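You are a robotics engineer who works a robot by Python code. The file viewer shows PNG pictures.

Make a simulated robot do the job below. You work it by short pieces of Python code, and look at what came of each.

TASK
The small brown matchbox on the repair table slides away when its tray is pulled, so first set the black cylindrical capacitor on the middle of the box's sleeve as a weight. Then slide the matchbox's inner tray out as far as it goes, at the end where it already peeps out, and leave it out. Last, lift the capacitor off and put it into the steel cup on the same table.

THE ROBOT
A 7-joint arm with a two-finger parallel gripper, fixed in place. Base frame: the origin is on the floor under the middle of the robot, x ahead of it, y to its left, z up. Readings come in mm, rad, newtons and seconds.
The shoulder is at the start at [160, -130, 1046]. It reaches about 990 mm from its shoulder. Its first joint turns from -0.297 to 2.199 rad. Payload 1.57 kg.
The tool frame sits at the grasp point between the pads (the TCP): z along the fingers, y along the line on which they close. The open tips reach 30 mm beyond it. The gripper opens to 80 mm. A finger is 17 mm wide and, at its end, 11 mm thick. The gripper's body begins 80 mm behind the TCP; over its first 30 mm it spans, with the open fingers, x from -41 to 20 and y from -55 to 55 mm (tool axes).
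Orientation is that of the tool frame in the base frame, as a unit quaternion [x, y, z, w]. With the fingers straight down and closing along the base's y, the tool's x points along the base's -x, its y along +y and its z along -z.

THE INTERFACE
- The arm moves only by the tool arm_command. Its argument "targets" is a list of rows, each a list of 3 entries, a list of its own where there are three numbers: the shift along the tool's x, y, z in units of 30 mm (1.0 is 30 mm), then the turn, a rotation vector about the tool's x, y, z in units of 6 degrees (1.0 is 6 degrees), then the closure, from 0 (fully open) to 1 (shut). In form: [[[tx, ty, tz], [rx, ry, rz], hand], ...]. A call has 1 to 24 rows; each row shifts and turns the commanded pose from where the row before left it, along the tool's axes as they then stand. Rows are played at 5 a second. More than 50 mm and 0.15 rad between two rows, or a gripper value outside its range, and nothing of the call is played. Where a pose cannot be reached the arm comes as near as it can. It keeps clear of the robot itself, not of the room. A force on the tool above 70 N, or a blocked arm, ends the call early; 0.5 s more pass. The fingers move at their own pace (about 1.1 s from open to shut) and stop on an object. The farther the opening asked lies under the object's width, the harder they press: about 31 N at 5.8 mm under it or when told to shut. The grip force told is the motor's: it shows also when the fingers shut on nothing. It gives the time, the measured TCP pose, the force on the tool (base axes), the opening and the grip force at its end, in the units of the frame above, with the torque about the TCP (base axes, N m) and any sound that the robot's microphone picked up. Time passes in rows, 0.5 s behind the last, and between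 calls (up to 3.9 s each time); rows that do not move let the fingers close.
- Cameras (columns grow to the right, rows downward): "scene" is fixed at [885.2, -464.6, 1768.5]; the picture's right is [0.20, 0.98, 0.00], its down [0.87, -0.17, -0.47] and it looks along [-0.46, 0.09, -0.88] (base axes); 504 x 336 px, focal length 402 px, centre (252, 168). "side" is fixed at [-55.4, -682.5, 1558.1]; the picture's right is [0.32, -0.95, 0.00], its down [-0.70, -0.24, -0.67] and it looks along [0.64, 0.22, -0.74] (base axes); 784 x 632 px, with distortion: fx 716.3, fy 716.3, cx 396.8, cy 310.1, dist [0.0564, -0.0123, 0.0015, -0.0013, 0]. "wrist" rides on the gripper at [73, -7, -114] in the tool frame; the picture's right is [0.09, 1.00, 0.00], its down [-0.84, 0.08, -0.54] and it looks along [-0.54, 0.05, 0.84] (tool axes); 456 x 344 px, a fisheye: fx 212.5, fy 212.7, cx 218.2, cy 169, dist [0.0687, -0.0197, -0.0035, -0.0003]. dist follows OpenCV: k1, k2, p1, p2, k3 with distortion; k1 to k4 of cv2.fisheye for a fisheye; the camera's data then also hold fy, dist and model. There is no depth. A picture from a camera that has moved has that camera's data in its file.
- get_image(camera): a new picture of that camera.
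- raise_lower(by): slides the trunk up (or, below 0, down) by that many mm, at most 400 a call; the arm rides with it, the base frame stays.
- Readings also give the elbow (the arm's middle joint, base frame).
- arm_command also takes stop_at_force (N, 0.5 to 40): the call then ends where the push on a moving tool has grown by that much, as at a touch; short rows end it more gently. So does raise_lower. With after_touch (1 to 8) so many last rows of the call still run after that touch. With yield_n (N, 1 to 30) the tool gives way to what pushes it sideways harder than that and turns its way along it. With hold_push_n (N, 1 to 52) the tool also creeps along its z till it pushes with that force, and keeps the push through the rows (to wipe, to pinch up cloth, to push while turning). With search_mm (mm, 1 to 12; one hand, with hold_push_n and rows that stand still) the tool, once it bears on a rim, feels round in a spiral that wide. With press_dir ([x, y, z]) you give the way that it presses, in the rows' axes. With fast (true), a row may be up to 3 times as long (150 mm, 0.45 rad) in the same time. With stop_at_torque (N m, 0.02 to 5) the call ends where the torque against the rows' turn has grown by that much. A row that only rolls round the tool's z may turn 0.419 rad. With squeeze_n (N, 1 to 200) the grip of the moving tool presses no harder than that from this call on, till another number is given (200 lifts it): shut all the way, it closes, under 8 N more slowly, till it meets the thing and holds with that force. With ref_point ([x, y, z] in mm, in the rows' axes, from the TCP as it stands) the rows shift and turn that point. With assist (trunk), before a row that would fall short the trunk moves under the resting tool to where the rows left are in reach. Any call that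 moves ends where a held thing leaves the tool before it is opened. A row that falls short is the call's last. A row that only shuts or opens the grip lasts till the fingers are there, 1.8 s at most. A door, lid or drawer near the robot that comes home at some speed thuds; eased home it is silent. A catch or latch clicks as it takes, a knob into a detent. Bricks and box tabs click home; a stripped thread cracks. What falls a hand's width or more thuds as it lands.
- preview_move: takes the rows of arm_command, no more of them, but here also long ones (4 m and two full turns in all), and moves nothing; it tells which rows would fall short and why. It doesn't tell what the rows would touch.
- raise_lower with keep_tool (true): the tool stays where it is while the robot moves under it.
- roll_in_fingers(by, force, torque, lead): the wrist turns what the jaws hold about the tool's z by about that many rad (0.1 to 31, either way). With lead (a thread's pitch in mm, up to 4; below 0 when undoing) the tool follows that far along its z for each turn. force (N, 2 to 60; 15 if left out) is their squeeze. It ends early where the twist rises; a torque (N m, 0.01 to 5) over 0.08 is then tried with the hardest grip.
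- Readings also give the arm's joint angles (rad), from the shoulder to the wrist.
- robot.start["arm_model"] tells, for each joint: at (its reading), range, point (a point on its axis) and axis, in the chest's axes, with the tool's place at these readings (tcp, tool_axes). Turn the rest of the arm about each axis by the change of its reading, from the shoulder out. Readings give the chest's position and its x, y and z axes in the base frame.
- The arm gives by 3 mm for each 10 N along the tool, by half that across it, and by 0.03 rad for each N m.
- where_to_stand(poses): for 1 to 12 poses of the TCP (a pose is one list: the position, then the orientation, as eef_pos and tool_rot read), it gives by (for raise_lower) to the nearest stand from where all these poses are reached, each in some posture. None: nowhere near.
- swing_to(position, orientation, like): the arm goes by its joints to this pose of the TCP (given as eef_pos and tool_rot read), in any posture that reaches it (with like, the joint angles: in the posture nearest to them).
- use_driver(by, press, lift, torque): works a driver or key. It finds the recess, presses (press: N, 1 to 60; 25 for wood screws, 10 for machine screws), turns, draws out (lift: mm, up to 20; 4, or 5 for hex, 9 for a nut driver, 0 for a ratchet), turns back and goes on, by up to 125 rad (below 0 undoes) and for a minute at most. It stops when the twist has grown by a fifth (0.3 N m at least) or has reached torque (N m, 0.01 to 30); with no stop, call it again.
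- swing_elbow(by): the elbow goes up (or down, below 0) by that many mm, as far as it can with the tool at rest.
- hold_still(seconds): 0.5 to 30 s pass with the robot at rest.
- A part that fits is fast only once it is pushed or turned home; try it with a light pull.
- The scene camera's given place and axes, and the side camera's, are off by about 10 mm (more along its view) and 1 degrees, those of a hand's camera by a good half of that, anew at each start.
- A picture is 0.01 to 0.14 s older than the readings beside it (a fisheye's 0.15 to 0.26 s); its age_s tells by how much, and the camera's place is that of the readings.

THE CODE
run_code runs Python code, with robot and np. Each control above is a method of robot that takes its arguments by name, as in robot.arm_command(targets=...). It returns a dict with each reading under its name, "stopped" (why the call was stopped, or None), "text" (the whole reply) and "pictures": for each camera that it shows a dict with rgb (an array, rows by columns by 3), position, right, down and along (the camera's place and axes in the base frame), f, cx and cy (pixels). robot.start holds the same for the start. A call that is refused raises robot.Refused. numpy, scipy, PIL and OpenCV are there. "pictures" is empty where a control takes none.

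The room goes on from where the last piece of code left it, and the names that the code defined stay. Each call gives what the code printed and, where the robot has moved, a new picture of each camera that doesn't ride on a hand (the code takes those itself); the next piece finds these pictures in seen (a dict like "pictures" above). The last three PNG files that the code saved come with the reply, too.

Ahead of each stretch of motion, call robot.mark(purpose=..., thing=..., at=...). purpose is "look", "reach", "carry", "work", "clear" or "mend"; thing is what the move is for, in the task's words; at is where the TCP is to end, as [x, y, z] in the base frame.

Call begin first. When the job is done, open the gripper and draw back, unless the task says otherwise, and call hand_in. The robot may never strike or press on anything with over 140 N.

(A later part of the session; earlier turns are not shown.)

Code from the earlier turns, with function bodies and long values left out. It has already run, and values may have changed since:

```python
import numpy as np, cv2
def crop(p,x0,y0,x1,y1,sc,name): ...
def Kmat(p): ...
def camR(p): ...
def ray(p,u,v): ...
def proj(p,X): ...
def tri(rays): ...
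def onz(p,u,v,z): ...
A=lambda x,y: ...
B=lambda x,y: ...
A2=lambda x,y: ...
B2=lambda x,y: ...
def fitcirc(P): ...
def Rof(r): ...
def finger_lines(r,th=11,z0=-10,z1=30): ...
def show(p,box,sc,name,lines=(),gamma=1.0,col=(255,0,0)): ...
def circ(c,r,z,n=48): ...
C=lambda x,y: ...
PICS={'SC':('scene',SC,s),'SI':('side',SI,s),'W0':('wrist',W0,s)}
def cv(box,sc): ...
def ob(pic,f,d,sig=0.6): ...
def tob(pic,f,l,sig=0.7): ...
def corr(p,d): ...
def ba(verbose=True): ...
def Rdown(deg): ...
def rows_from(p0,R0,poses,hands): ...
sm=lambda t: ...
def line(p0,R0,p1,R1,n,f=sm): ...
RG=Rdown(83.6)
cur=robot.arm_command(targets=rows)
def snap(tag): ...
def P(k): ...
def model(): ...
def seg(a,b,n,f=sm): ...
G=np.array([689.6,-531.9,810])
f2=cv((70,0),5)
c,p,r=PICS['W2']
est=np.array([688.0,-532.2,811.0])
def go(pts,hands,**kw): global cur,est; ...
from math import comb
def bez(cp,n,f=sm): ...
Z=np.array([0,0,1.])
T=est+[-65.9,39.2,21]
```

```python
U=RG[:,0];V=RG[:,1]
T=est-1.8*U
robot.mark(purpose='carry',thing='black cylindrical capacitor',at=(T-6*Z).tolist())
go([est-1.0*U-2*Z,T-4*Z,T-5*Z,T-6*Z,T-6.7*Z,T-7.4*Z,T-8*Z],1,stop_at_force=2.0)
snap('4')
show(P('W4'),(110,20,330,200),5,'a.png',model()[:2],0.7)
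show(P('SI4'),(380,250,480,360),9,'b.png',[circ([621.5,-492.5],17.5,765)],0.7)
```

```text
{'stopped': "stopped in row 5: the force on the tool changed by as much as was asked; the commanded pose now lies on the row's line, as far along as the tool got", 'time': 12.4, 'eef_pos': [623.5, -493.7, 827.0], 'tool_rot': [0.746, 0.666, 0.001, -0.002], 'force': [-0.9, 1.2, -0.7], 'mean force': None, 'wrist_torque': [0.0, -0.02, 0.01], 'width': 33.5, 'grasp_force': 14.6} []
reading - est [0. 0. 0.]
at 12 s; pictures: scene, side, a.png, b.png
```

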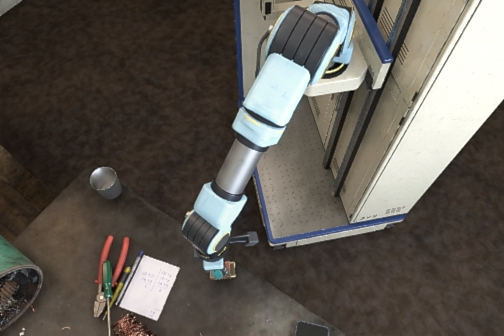

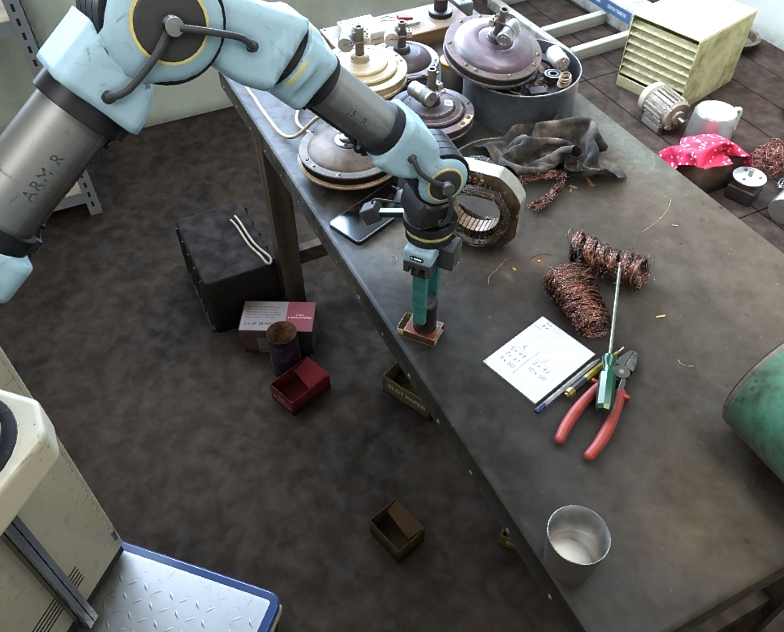

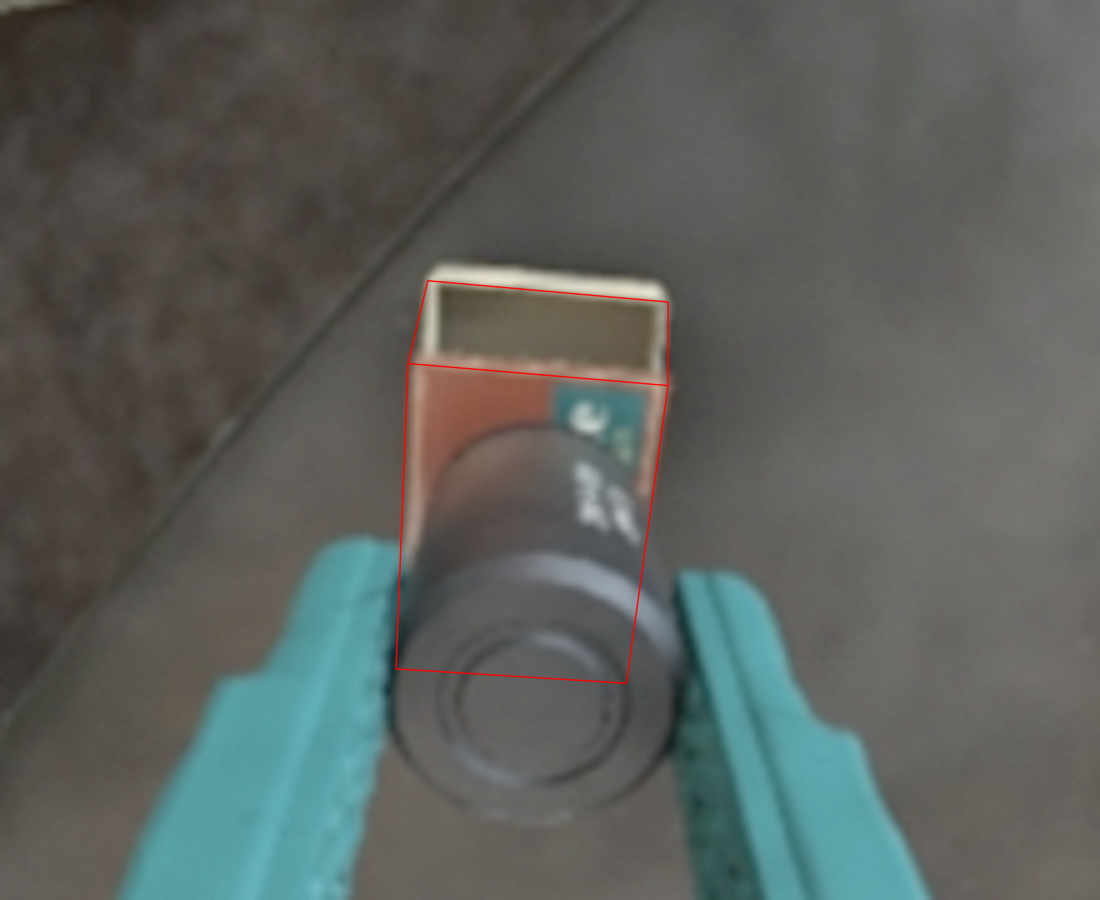

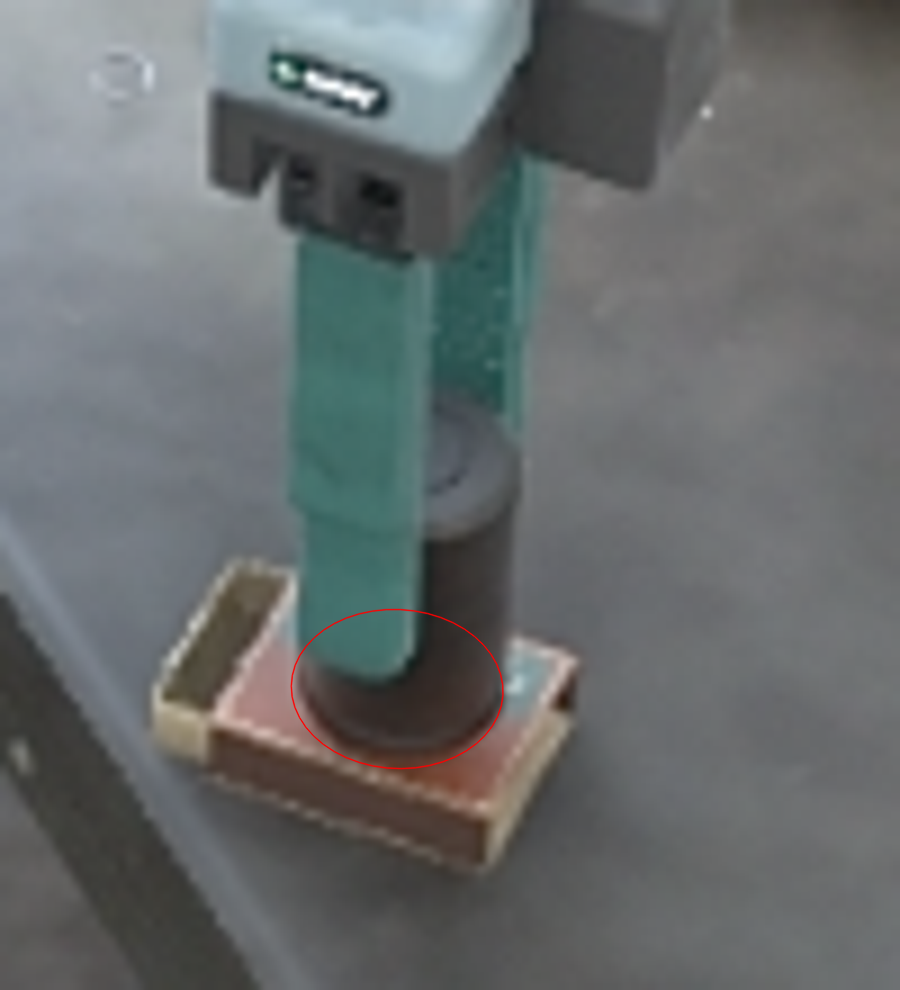

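```python
est=np.array([622.5,-493.9,826.8]);CAPSET=est.copy()
BC=np.array([621.6,-492.5,0])
TG=BC+36.3*U+785.5*Z
robot.mark(purpose='clear',thing='black cylindrical capacitor',at=est.tolist())
go([est],0.33)
robot.mark(purpose='reach',thing="matchbox's inner tray",at=TG.tolist())
go(bez([est,est+22*U,TG+25*Z,TG],8),0.33)
snap('5')
show(P('W5'),(110,60,330,240),5,'a.png',model()[:2],0.7)
show(P('SI5'),(370,260,470,360),9,'b.png',finger_lines(cur),0.7)
show(P('SC5'),(190,235,270,300),12,'c.png',(),0.7)
```

```text
{'stopped': None, 'time': 12.9, 'eef_pos': [623.0, -493.7, 827.1], 'tool_rot': [0.746, 0.666, 0.001, -0.002], 'force': [-0.3, 1.7, -0.5], 'mean force': [0.26, -0.11, -0.12], 'wrist_torque': [0.0, 0.01, -0.01], 'width': 53.3, 'grasp_force': 0.0} []
reading - est [0.5 0.2 0.3]
{'stopped': None, 'time': 14.9, 'eef_pos': [623.7, -455.9, 785.9], 'tool_rot': [0.746, 0.666, 0.001, -0.002], 'force': [1.6, 0.3, 0.1], 'mean force': None, 'wrist_torque': [-0.01, -0.01, 0.0], 'width': 53.3, 'grasp_force': 0.1} []
reading - est [-1.9  0.5  0.4]
at 15 s; pictures: scene, side, a.png, b.png, c.png
```

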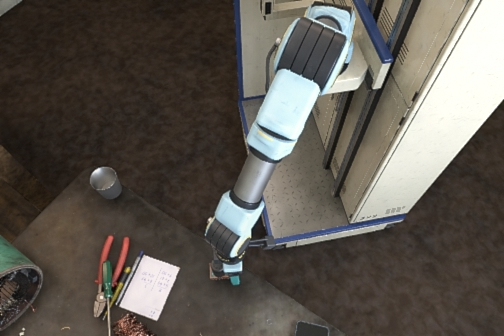

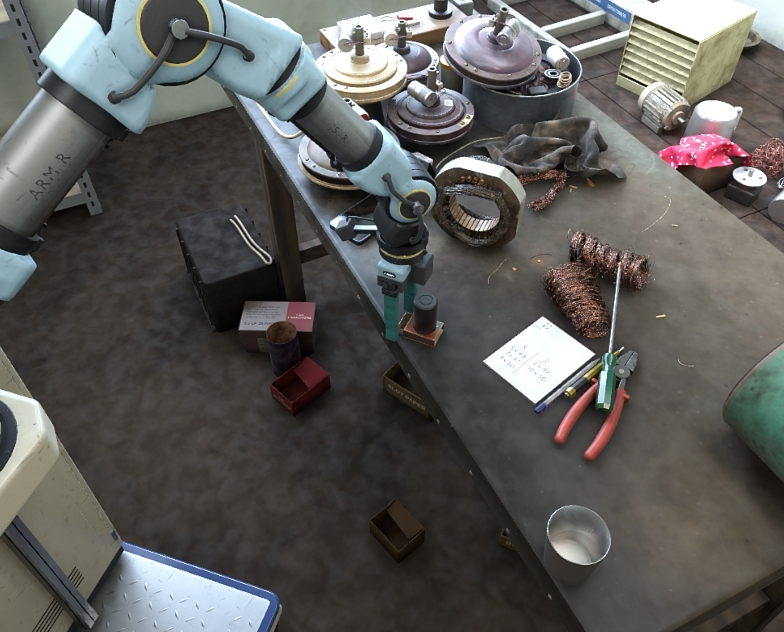

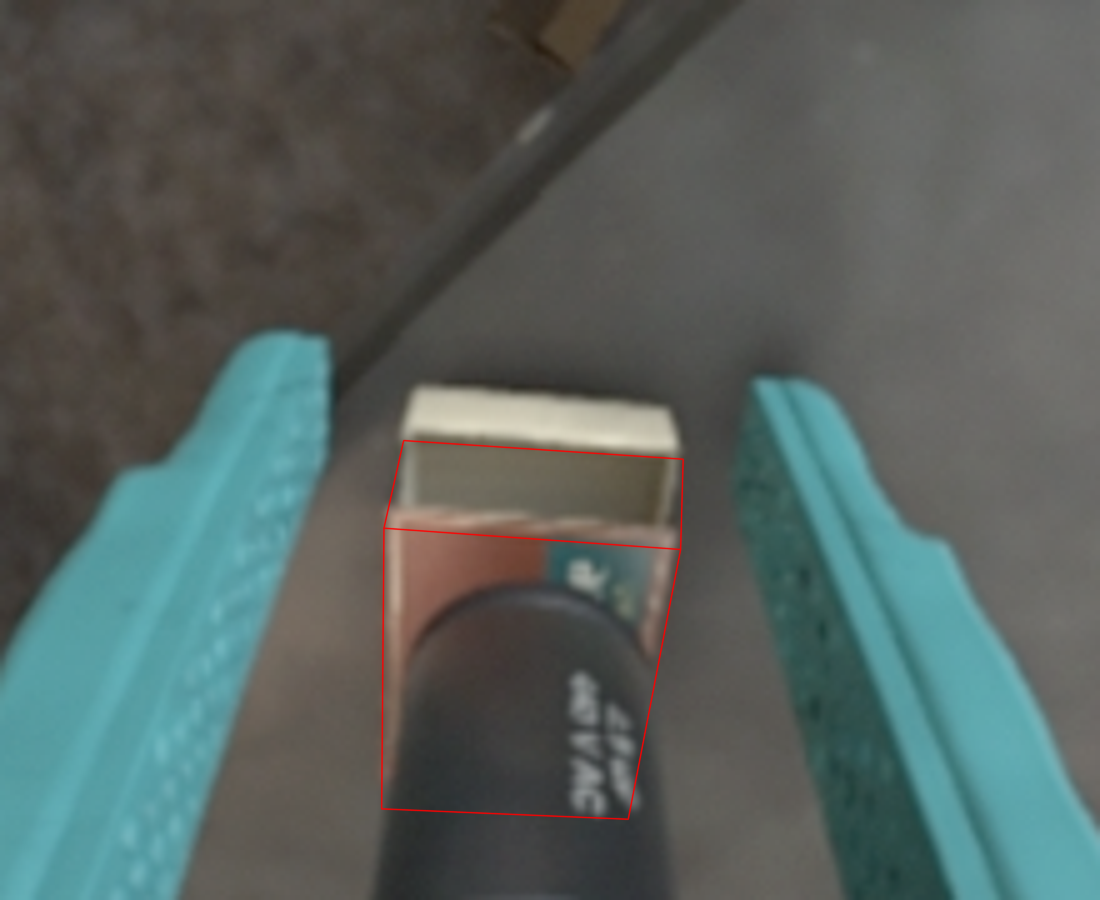

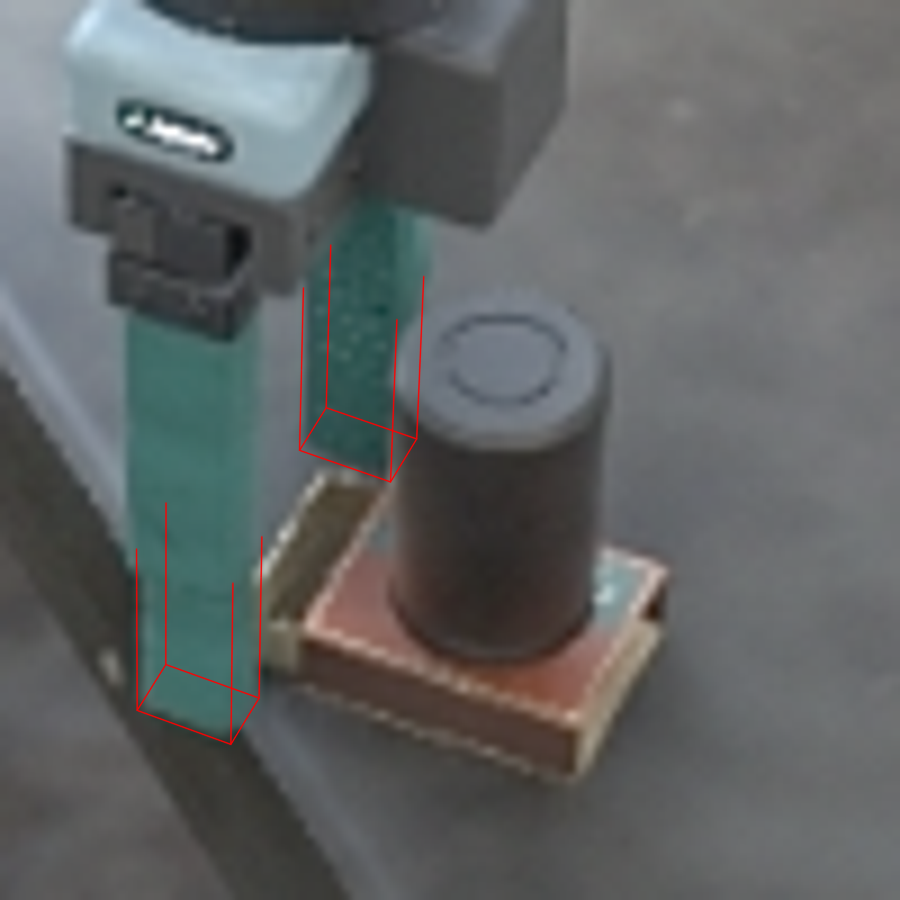

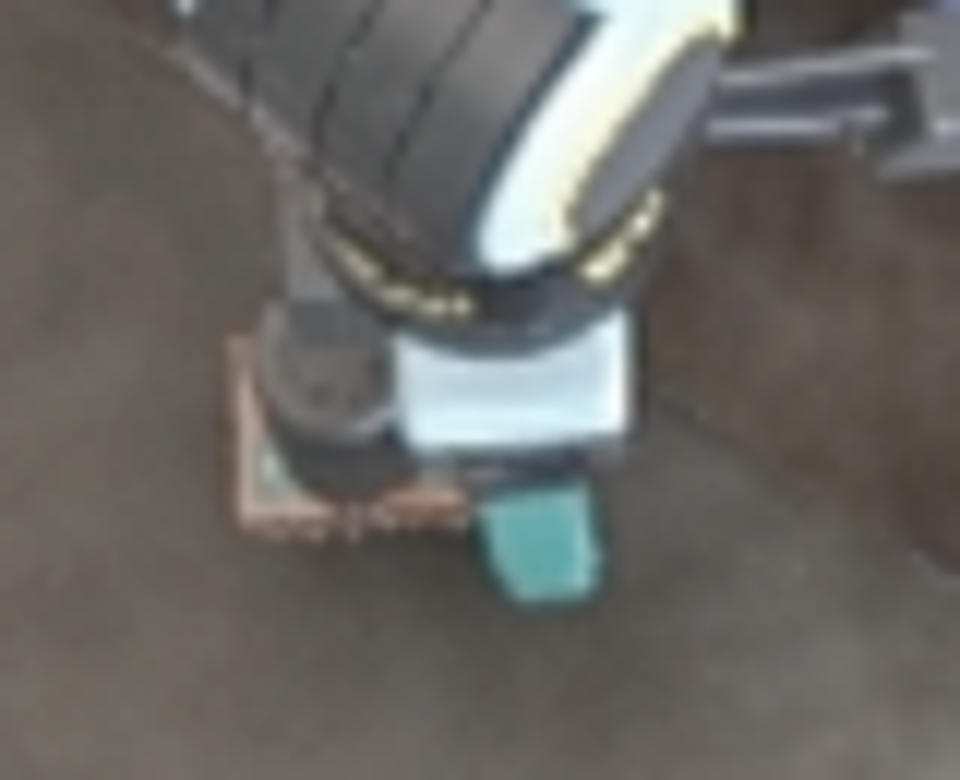

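```python
f5=cv((110,60),5);p5=P('W5')
loc=lambda X:np.array([(X-BC)@U,(X-BC)@V,X[2]])
c,p,r=PICS['W5'];print(Rof(r).T@(p['position']-np.array(r['eef_pos'])))
for nm,z,qs in[('tray bottom',751.3,[(417,385),(670,407)]),('tray top',763.5,[(402,433),(681,455)]),('sleeve',765,[(386,504),(684,528)]),('tips',756,[(329,337),(331,445),(753,378),(731,480)]),('tips',758,[(329,337),(331,445),(753,378),(731,480)])]:
    print(nm,[loc(onz(p5,*f5(*q),z)) for q in qs])
print('cap foot',fitcirc([loc(onz(p5,*f5(*q),765)) for q in[(412,645),(445,606),(490,585),(535,581),(585,594),(625,622),(643,655)]])[:2])
h5=cv((370,260),9)
print('cap top',loc(onz(P('SI5'),*h5(505,360),820)), 'foot',fitcirc([loc(onz(P('SI5'),*h5(*q),765)) for q in[(390,600),(420,643),(490,664),(555,648),(593,605)]])[:2])
print('far tip',loc(tri([ray(p5,*f5(753,378)),ray(P('SI5'),*h5(305,448))])[0]))
print('edge',[loc(onz(p5,*f5(*q),750)) for q in[(340,400),(540,195),(740,8)]])
```

```text
[  73.2   -6.  -114.5]
tray bottom [array([ 38.9, -17.2, 751.3]), array([ 39.2,  16.4, 751.3])]
tray top [array([ 37.9, -17.7, 763.5]), array([ 38.5,  16.7, 763.5])]
sleeve [array([ 28.6, -19.2, 765. ]), array([ 29. ,  18.5, 765. ])]
tips [array([ 46.7, -28.1, 756. ]), array([ 31.4, -27.8, 756. ]), array([ 46.6,  25.5, 756. ]), array([ 31.7,  25.4, 756. ])]
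tips [array([ 47.5, -27.8, 758. ]), array([ 32.5, -27.4, 758. ]), array([ 47.4,  25. , 758. ]), array([ 32.8,  24.9, 758. ])]
cap foot (array([2.2, 0.9]), np.float64(16.656787478819815))
cap top [ -0.2   2.3 820. ] foot (array([0.4, 2.7]), np.float64(17.19344554010996))
far tip [ 45.4  26.5 754. ]
edge [array([ 35.2, -27.7, 750. ]), array([ 65.4,  -3.6, 750. ]), array([ 90.8,  17.1, 750. ])]
at 15 s; pictures: none, as the robot has not moved
```

```python
def shift(a,b,box):
    x0,y0,x1,y1=box
    ga=cv2.cvtColor(a['rgb'].astype(np.uint8),cv2.COLOR_RGB2GRAY).astype(np.float32);gb=cv2.cvtColor(b['rgb'].astype(np.uint8),cv2.COLOR_RGB2GRAY).astype(np.float32)
    m=10;k=10
    up=lambda g:cv2.resize(g[y0-m:y1+m,x0-m:x1+m],None,fx=k,fy=k,interpolation=cv2.INTER_CUBIC)
    ta=up(ga)[m*k:-m*k,m*k:-m*k];r=cv2.matchTemplate(up(gb),ta,cv2.TM_CCOEFF_NORMED);_,v,_,l=cv2.minMaxLoc(r)
    return np.array(l)/k-m,v
def sleeve_move(tag):
    d,v=shift(PICS['SI5'][1],PICS['SI'+tag][1],(418,318,448,350));q=P('SI5')
    return loc(onz(q,435+d[0],338+d[1],765))-loc(onz(q,435,338,765)),round(v,3)
T=est+0.9*V+0.4*U-0.5*Z
robot.mark(purpose='reach',thing="matchbox's inner tray",at=T.tolist())
go([T,T,T,T],[0.4,1,1,1],squeeze_n=5)
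snap('6');print('sleeve moved',sleeve_move('6'))
show(P('W6'),(110,60,330,240),5,'a.png',(),0.7)
T0=est.copy();UB=np.array([np.cos(np.radians(84.0)),np.sin(np.radians(84.0)),0])
if 31<cur['width']<36.5 and cur['grasp_force']>2:
    robot.mark(purpose='work',thing="matchbox's inner tray",at=(T0+28*UB).tolist())
    go(seg(est,T0+16*UB,6),1)
    snap('7');print('sleeve moved',sleeve_move('7'))
    show(P('W7'),(110,60,330,240),5,'b.png',(),0.7)
    show(P('SI7'),(360,260,460,360),9,'c.png',(),0.7)
```

```text
{'stopped': None, 'time': 17.4, 'eef_pos': [625.2, -455.8, 786.2], 'tool_rot': [0.745, 0.667, -0.001, -0.001], 'force': [0.3, -0.5, -0.1], 'mean force': [-0.03, -0.01, 0.15], 'wrist_torque': [0.01, -0.03, 0.0], 'width': 34.6, 'grasp_force': 6.6} []
reading - est [-1.4  0.3  1.2]
sleeve moved (array([ 0.1, -0.1,  0. ]), 0.992)
{'stopped': None, 'time': 18.8, 'eef_pos': [627.3, -439.5, 785.3], 'tool_rot': [0.746, 0.666, -0.001, -0.001], 'force': [-0.2, -0.2, -0.2], 'mean force': None, 'wrist_torque': [0.01, 0.01, -0.01], 'width': 34.6, 'grasp_force': 6.2} []
reading - est [-1.   0.7  0.3]
sleeve moved (array([12.3,  0.2,  0. ]), 0.97)
at 19 s; pictures: scene, side, a.png, b.png, c.png
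```

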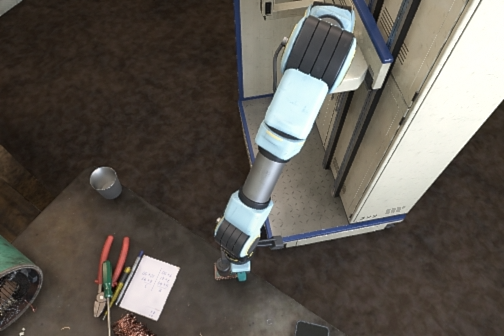

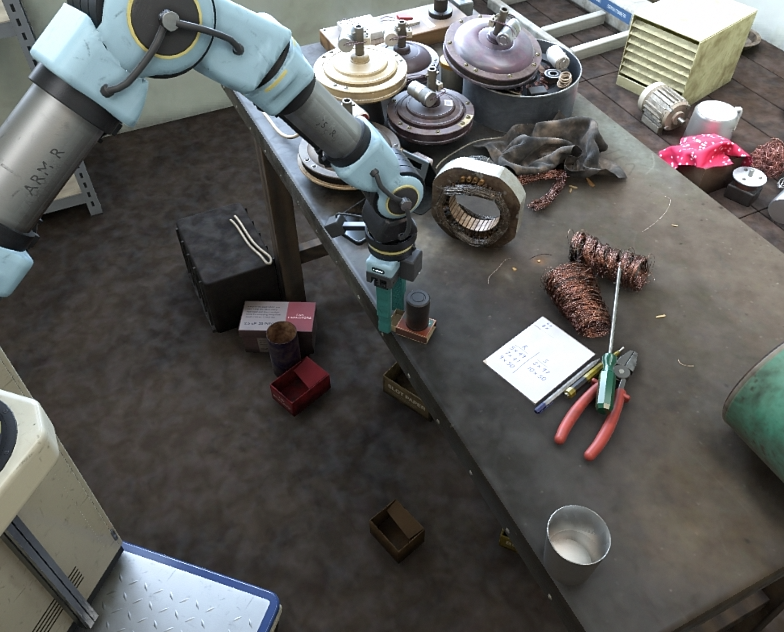

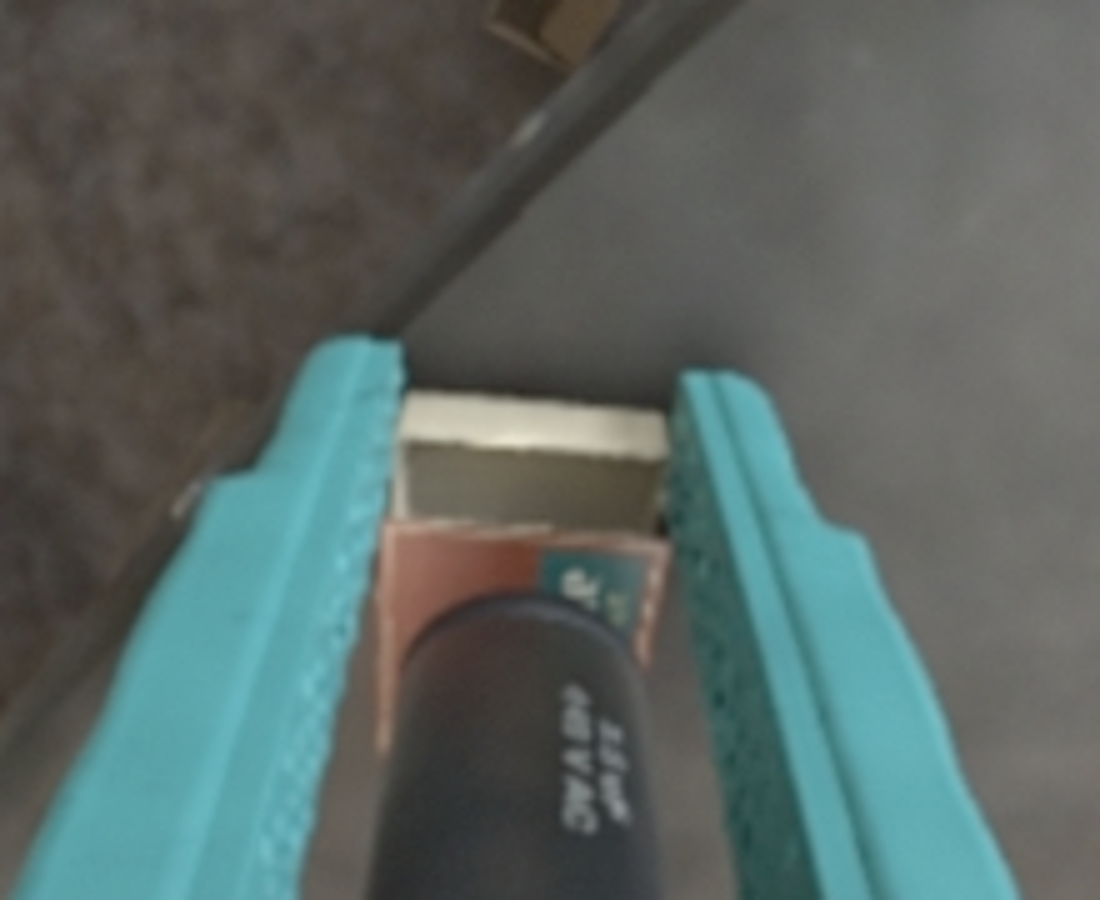

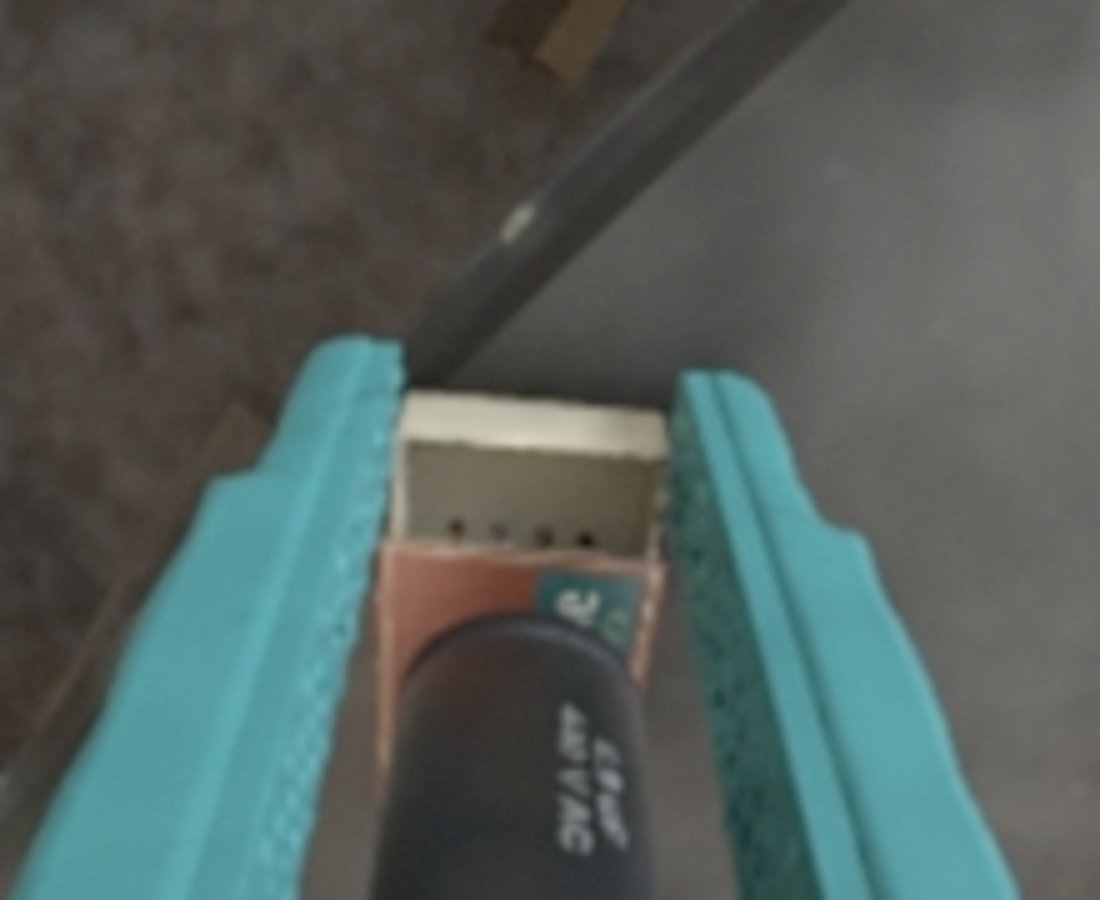

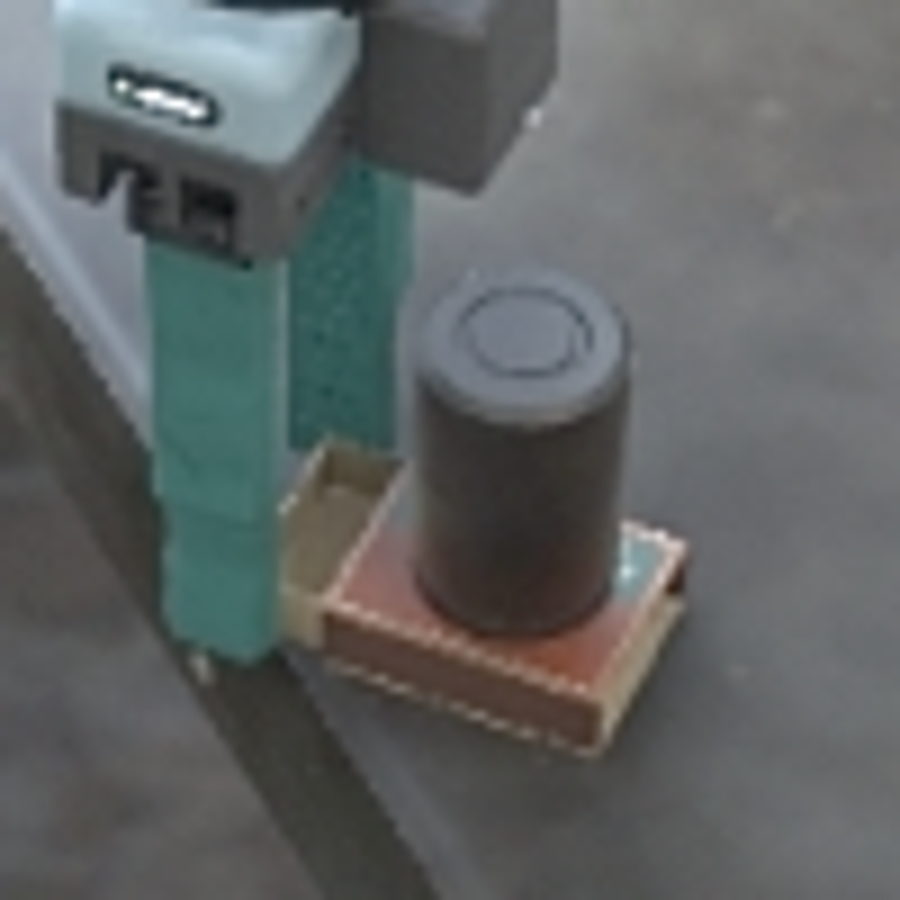

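```python
r=robot.hold_still(seconds=1.5);print(r['text'])
print('hand shift px',shift(PICS['SI6'][1],PICS['SI7'][1],(385,268,402,282)))
show(P('SI6'),(360,260,460,360),9,'a.png',(),0.7)
for k in('W5','W6','W7'):print(PICS[k][1]['position'],np.round(PICS[k][1]['along'],4).tolist())
```

```text
time: 20.3
eef_pos: [627.2, -439.5, 785.3]
tool_rot: [0.745, 0.667, -0.001, -0.001]
force: [-0.4, 0.5, -0.7]
mean force: [0.18, -0.02, -0.11]
wrist_torque: [-0.01, 0.02, -0.02]
width: 34.6
grasp_force: 6.5
joint angles: [0.412, 0.86, -0.244, 1.698, 0.314, 0.623, 0.852]
elbow: [456.1, -270.0, 1280.8]
trunk travel left (down, up): [-621.0, 169.0]
chest position: [160.4, 0.6, 1045.4]
chest axes: [[1.0, 0.0, -0.0006], [0.0, 1.0, 0.0002], [0.0006, -0.0002, 1.0]]
hand shift px (array([-10. ,  -3.4]), 0.9310834407806396)
[ 626.1 -383.   900.7] [-0.0132, -0.5387, -0.8424]
[ 628.3 -381.9  900.1] [-0.0151, -0.5433, -0.8394]
[ 629.8 -365.6  899.4] [-0.0144, -0.543, -0.8396]
at 20 s; pictures: scene, side, a.png
```

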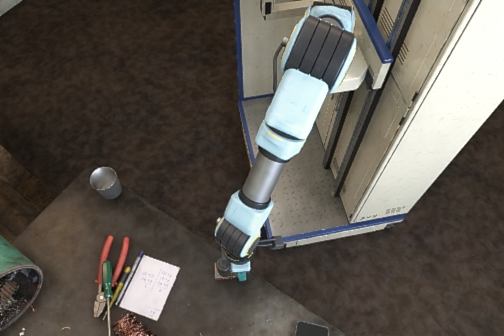

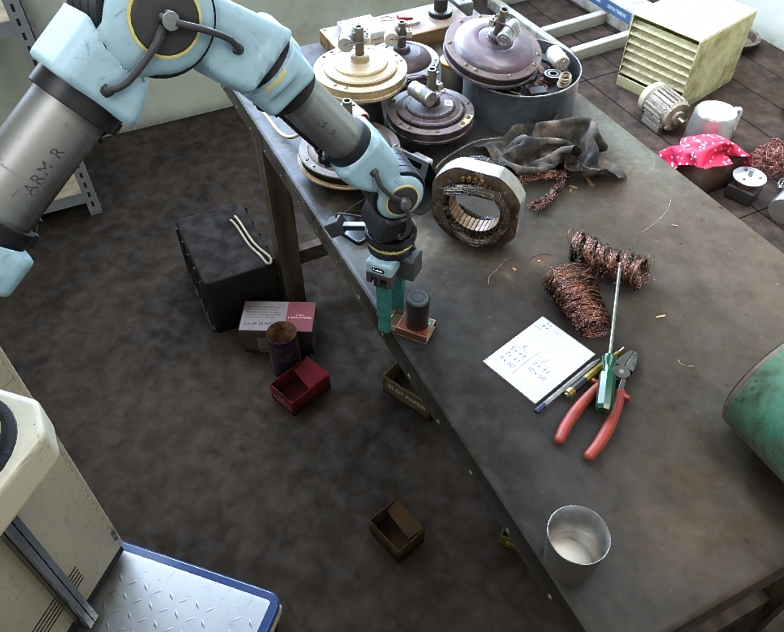

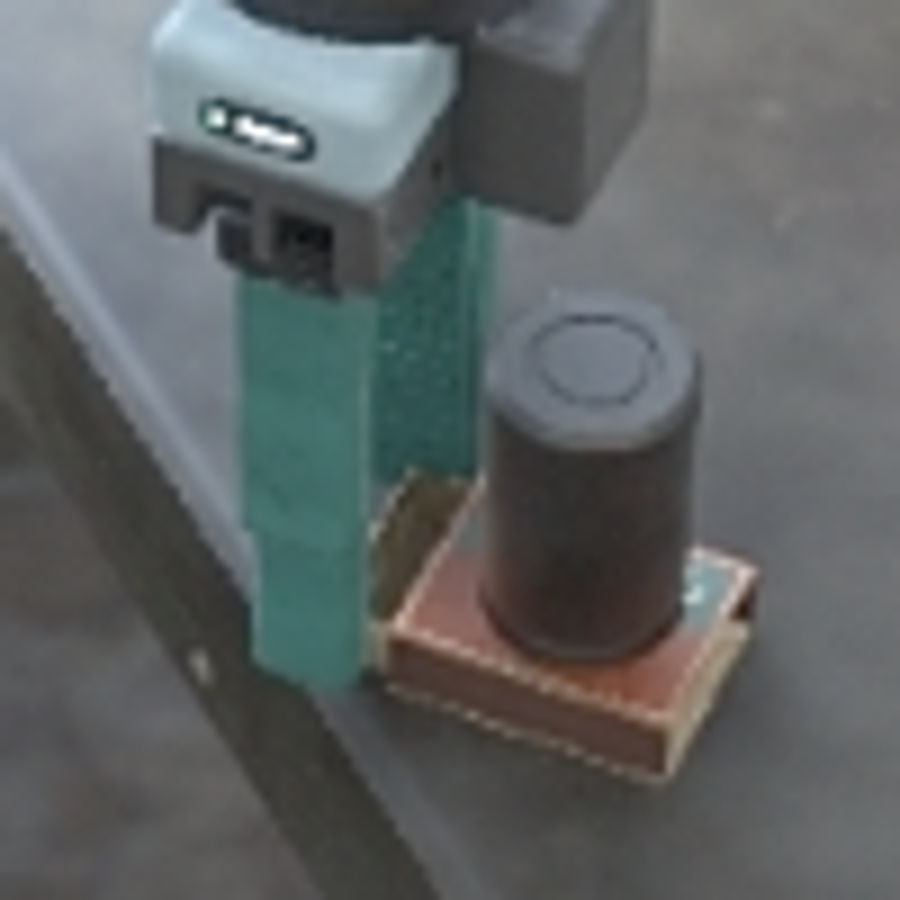

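```python
def sleeve_rel(a,b):
    d,v=shift(PICS['SI'+a][1],PICS['SI'+b][1],(411,315,441,347));q=P('SI5')
    return loc(onz(q,428+d[0],335+d[1],765))-loc(onz(q,428,335,765)),round(v,3)
robot.mark(purpose='work',thing="matchbox's inner tray",at=(est+20*UB).tolist())
a=est.copy()
go([a-0.5*Z+0.3*UB]+[a-0.6*Z+k*UB for k in(1,2,3,4,5)],1)
snap('8');print('sleeve moved',sleeve_rel('7','8'))
print('in wrist',shift(PICS['W7'][1],PICS['W8'][1],(192,166,238,190)))
show(P('W8'),(110,60,330,240),5,'b.png',(),0.7)
show(P('SI8'),(360,260,460,360),9,'c.png',(),0.7)
```

```text
{'stopped': None, 'time': 21.8, 'eef_pos': [628.0, -434.2, 785.3], 'tool_rot': [0.745, 0.667, -0.001, -0.001], 'force': [-0.5, 0.4, 0.8], 'mean force': None, 'wrist_torque': [0.01, -0.03, 0.04], 'width': 34.6, 'grasp_force': 6.5} []
reading - est [-0.8  1.   0.9]
sleeve moved (array([3. , 0.3, 0. ]), 0.981)
in wrist (array([-0.4,  2.4]), 0.9636034965515137)
at 22 s; pictures: scene, side, b.png, c.png
```

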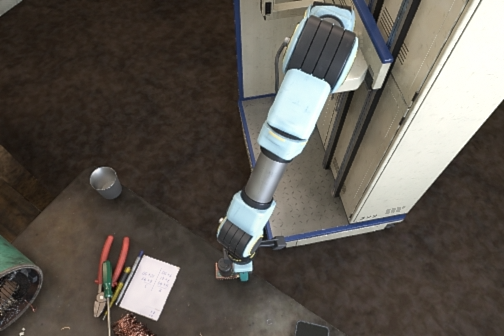

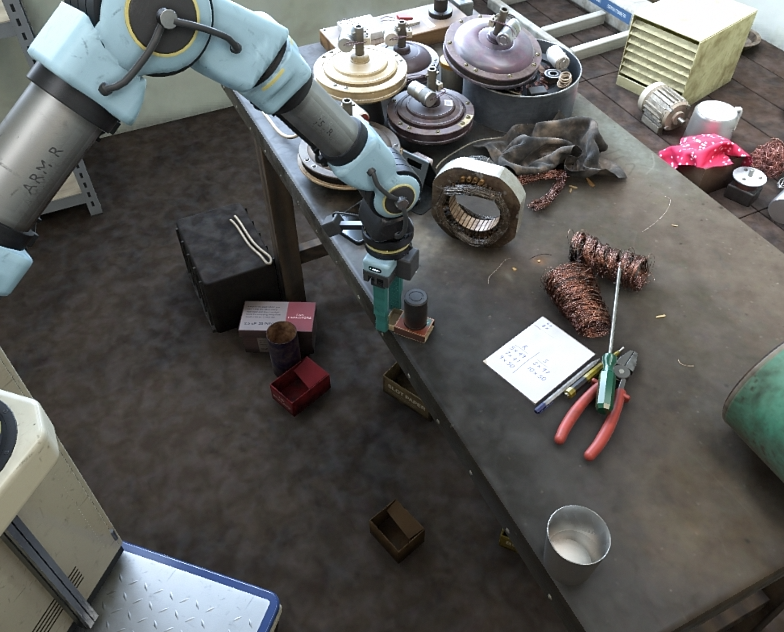

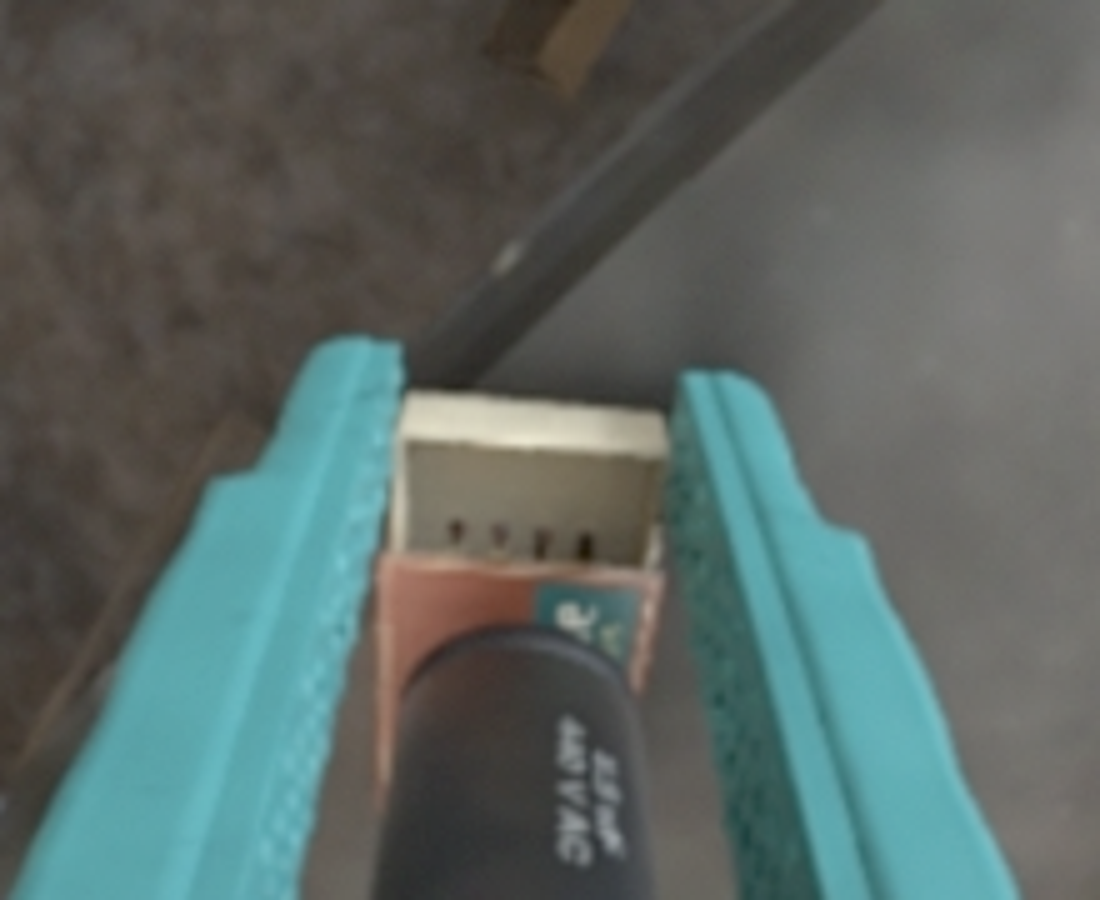

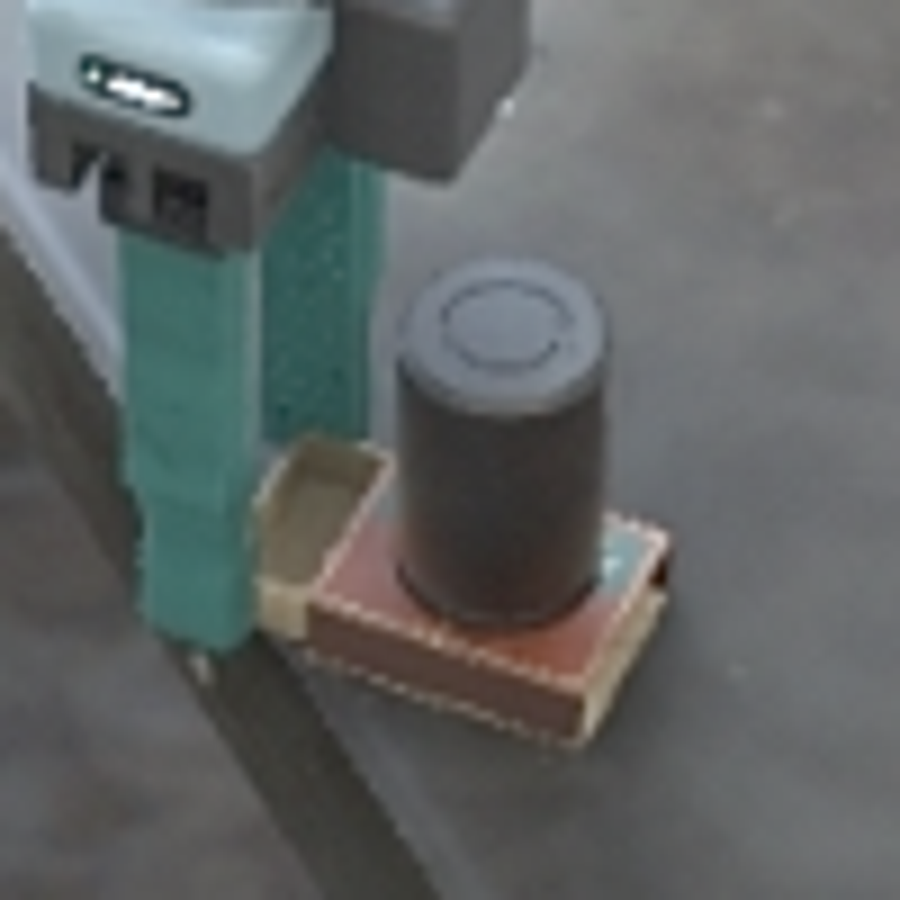

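```python
r=robot.hold_still(seconds=2);print(r['mean force'],r['eef_pos'],r['wrist_torque'])
print('hand shift px',shift(PICS['SI7'][1],PICS['SI8'][1],(366,264,394,286)))
X=np.array([600,-440,880.]);q=P('SI5');print('expected px per mm U,Z',(proj(q,X+10*UB)-proj(q,X)),(proj(q,X+10*Z)-proj(q,X)))
print('cap top shift',shift(PICS['SI7'][1],PICS['SI8'][1],(406,288,432,308)),'rear',shift(PICS['SI7'][1],PICS['SI8'][1],(420,322,440,346)))
for k in('W6','W7','W8'):print(PICS[k][1]['position'],np.round(PICS[k][1]['along'],4).tolist())
```

```text
[0.12, 0.16, -0.13] [628.0, -434.3, 785.3] [0.03, 0.02, -0.02]
hand shift px (array([-3.1, -1.1]), 0.9821540713310242)
expected px per mm U,Z [[-6.6 -2.1]] [[-0.1 -5.3]]
cap top shift (array([-2.1, -0.9]), 0.9597572088241577) rear (array([-1.8, -0.8]), 0.9798622727394104)
[ 628.3 -381.9  900.1] [-0.0151, -0.5433, -0.8394]
[ 629.8 -365.6  899.4] [-0.0144, -0.543, -0.8396]
[ 631.  -360.2  900.3] [-0.0137, -0.5437, -0.8391]
at 24 s; pictures: scene, side
```

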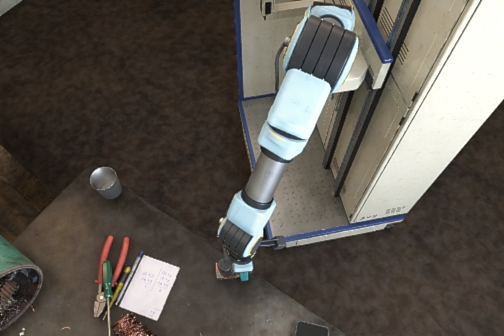

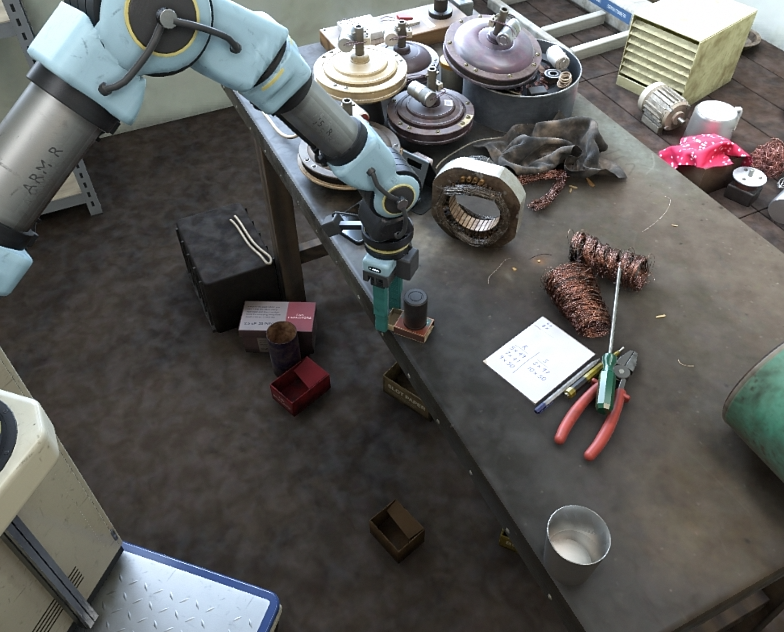

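```python
a=est-0.8*Z
go([a]*5,1)
snap('9');print('sleeve moved',sleeve_rel('8','9'))
print('hand shift px',shift(PICS['SI8'][1],PICS['SI9'][1],(364,262,392,286)))
print('cap top shift',shift(PICS['SI8'][1],PICS['SI9'][1],(404,288,430,308)),'rear',shift(PICS['SI8'][1],PICS['SI9'][1],(418,322,438,346)))
print('in wrist',shift(PICS['W8'][1],PICS['W9'][1],(192,168,238,192)),shift(PICS['W8'][1],PICS['W9'][1],(215,200,240,236)))
show(P('W9'),(110,60,330,240),5,'b.png',(),0.7)
show(P('SI9'),(360,260,460,360),9,'c.png',(),0.7)
```

```text
{'stopped': None, 'time': 24.9, 'eef_pos': [628.3, -434.5, 785.2], 'tool_rot': [0.746, 0.666, -0.002, -0.001], 'force': [-0.3, 0.9, 2.0], 'mean force': [-1.27, 0.1, 2.15], 'wrist_torque': [-0.03, 0.01, -0.03], 'width': 34.6, 'grasp_force': 6.8} []
reading - est [-0.5  0.7  1.6]
sleeve moved (array([0.4, 0.2, 0. ]), 0.982)
hand shift px (array([-0.2, -0.1]), 0.9919296503067017)
cap top shift (array([-0.3, -0.1]), 0.9836990833282471) rear (array([-0.3, -0.2]), 0.9768876433372498)
in wrist (array([ 0.1, -0.1]), 0.9778489470481873) (array([ 0.1, -0.2]), 0.9910781383514404)
at 25 s; pictures: scene, side, b.png, c.png
```

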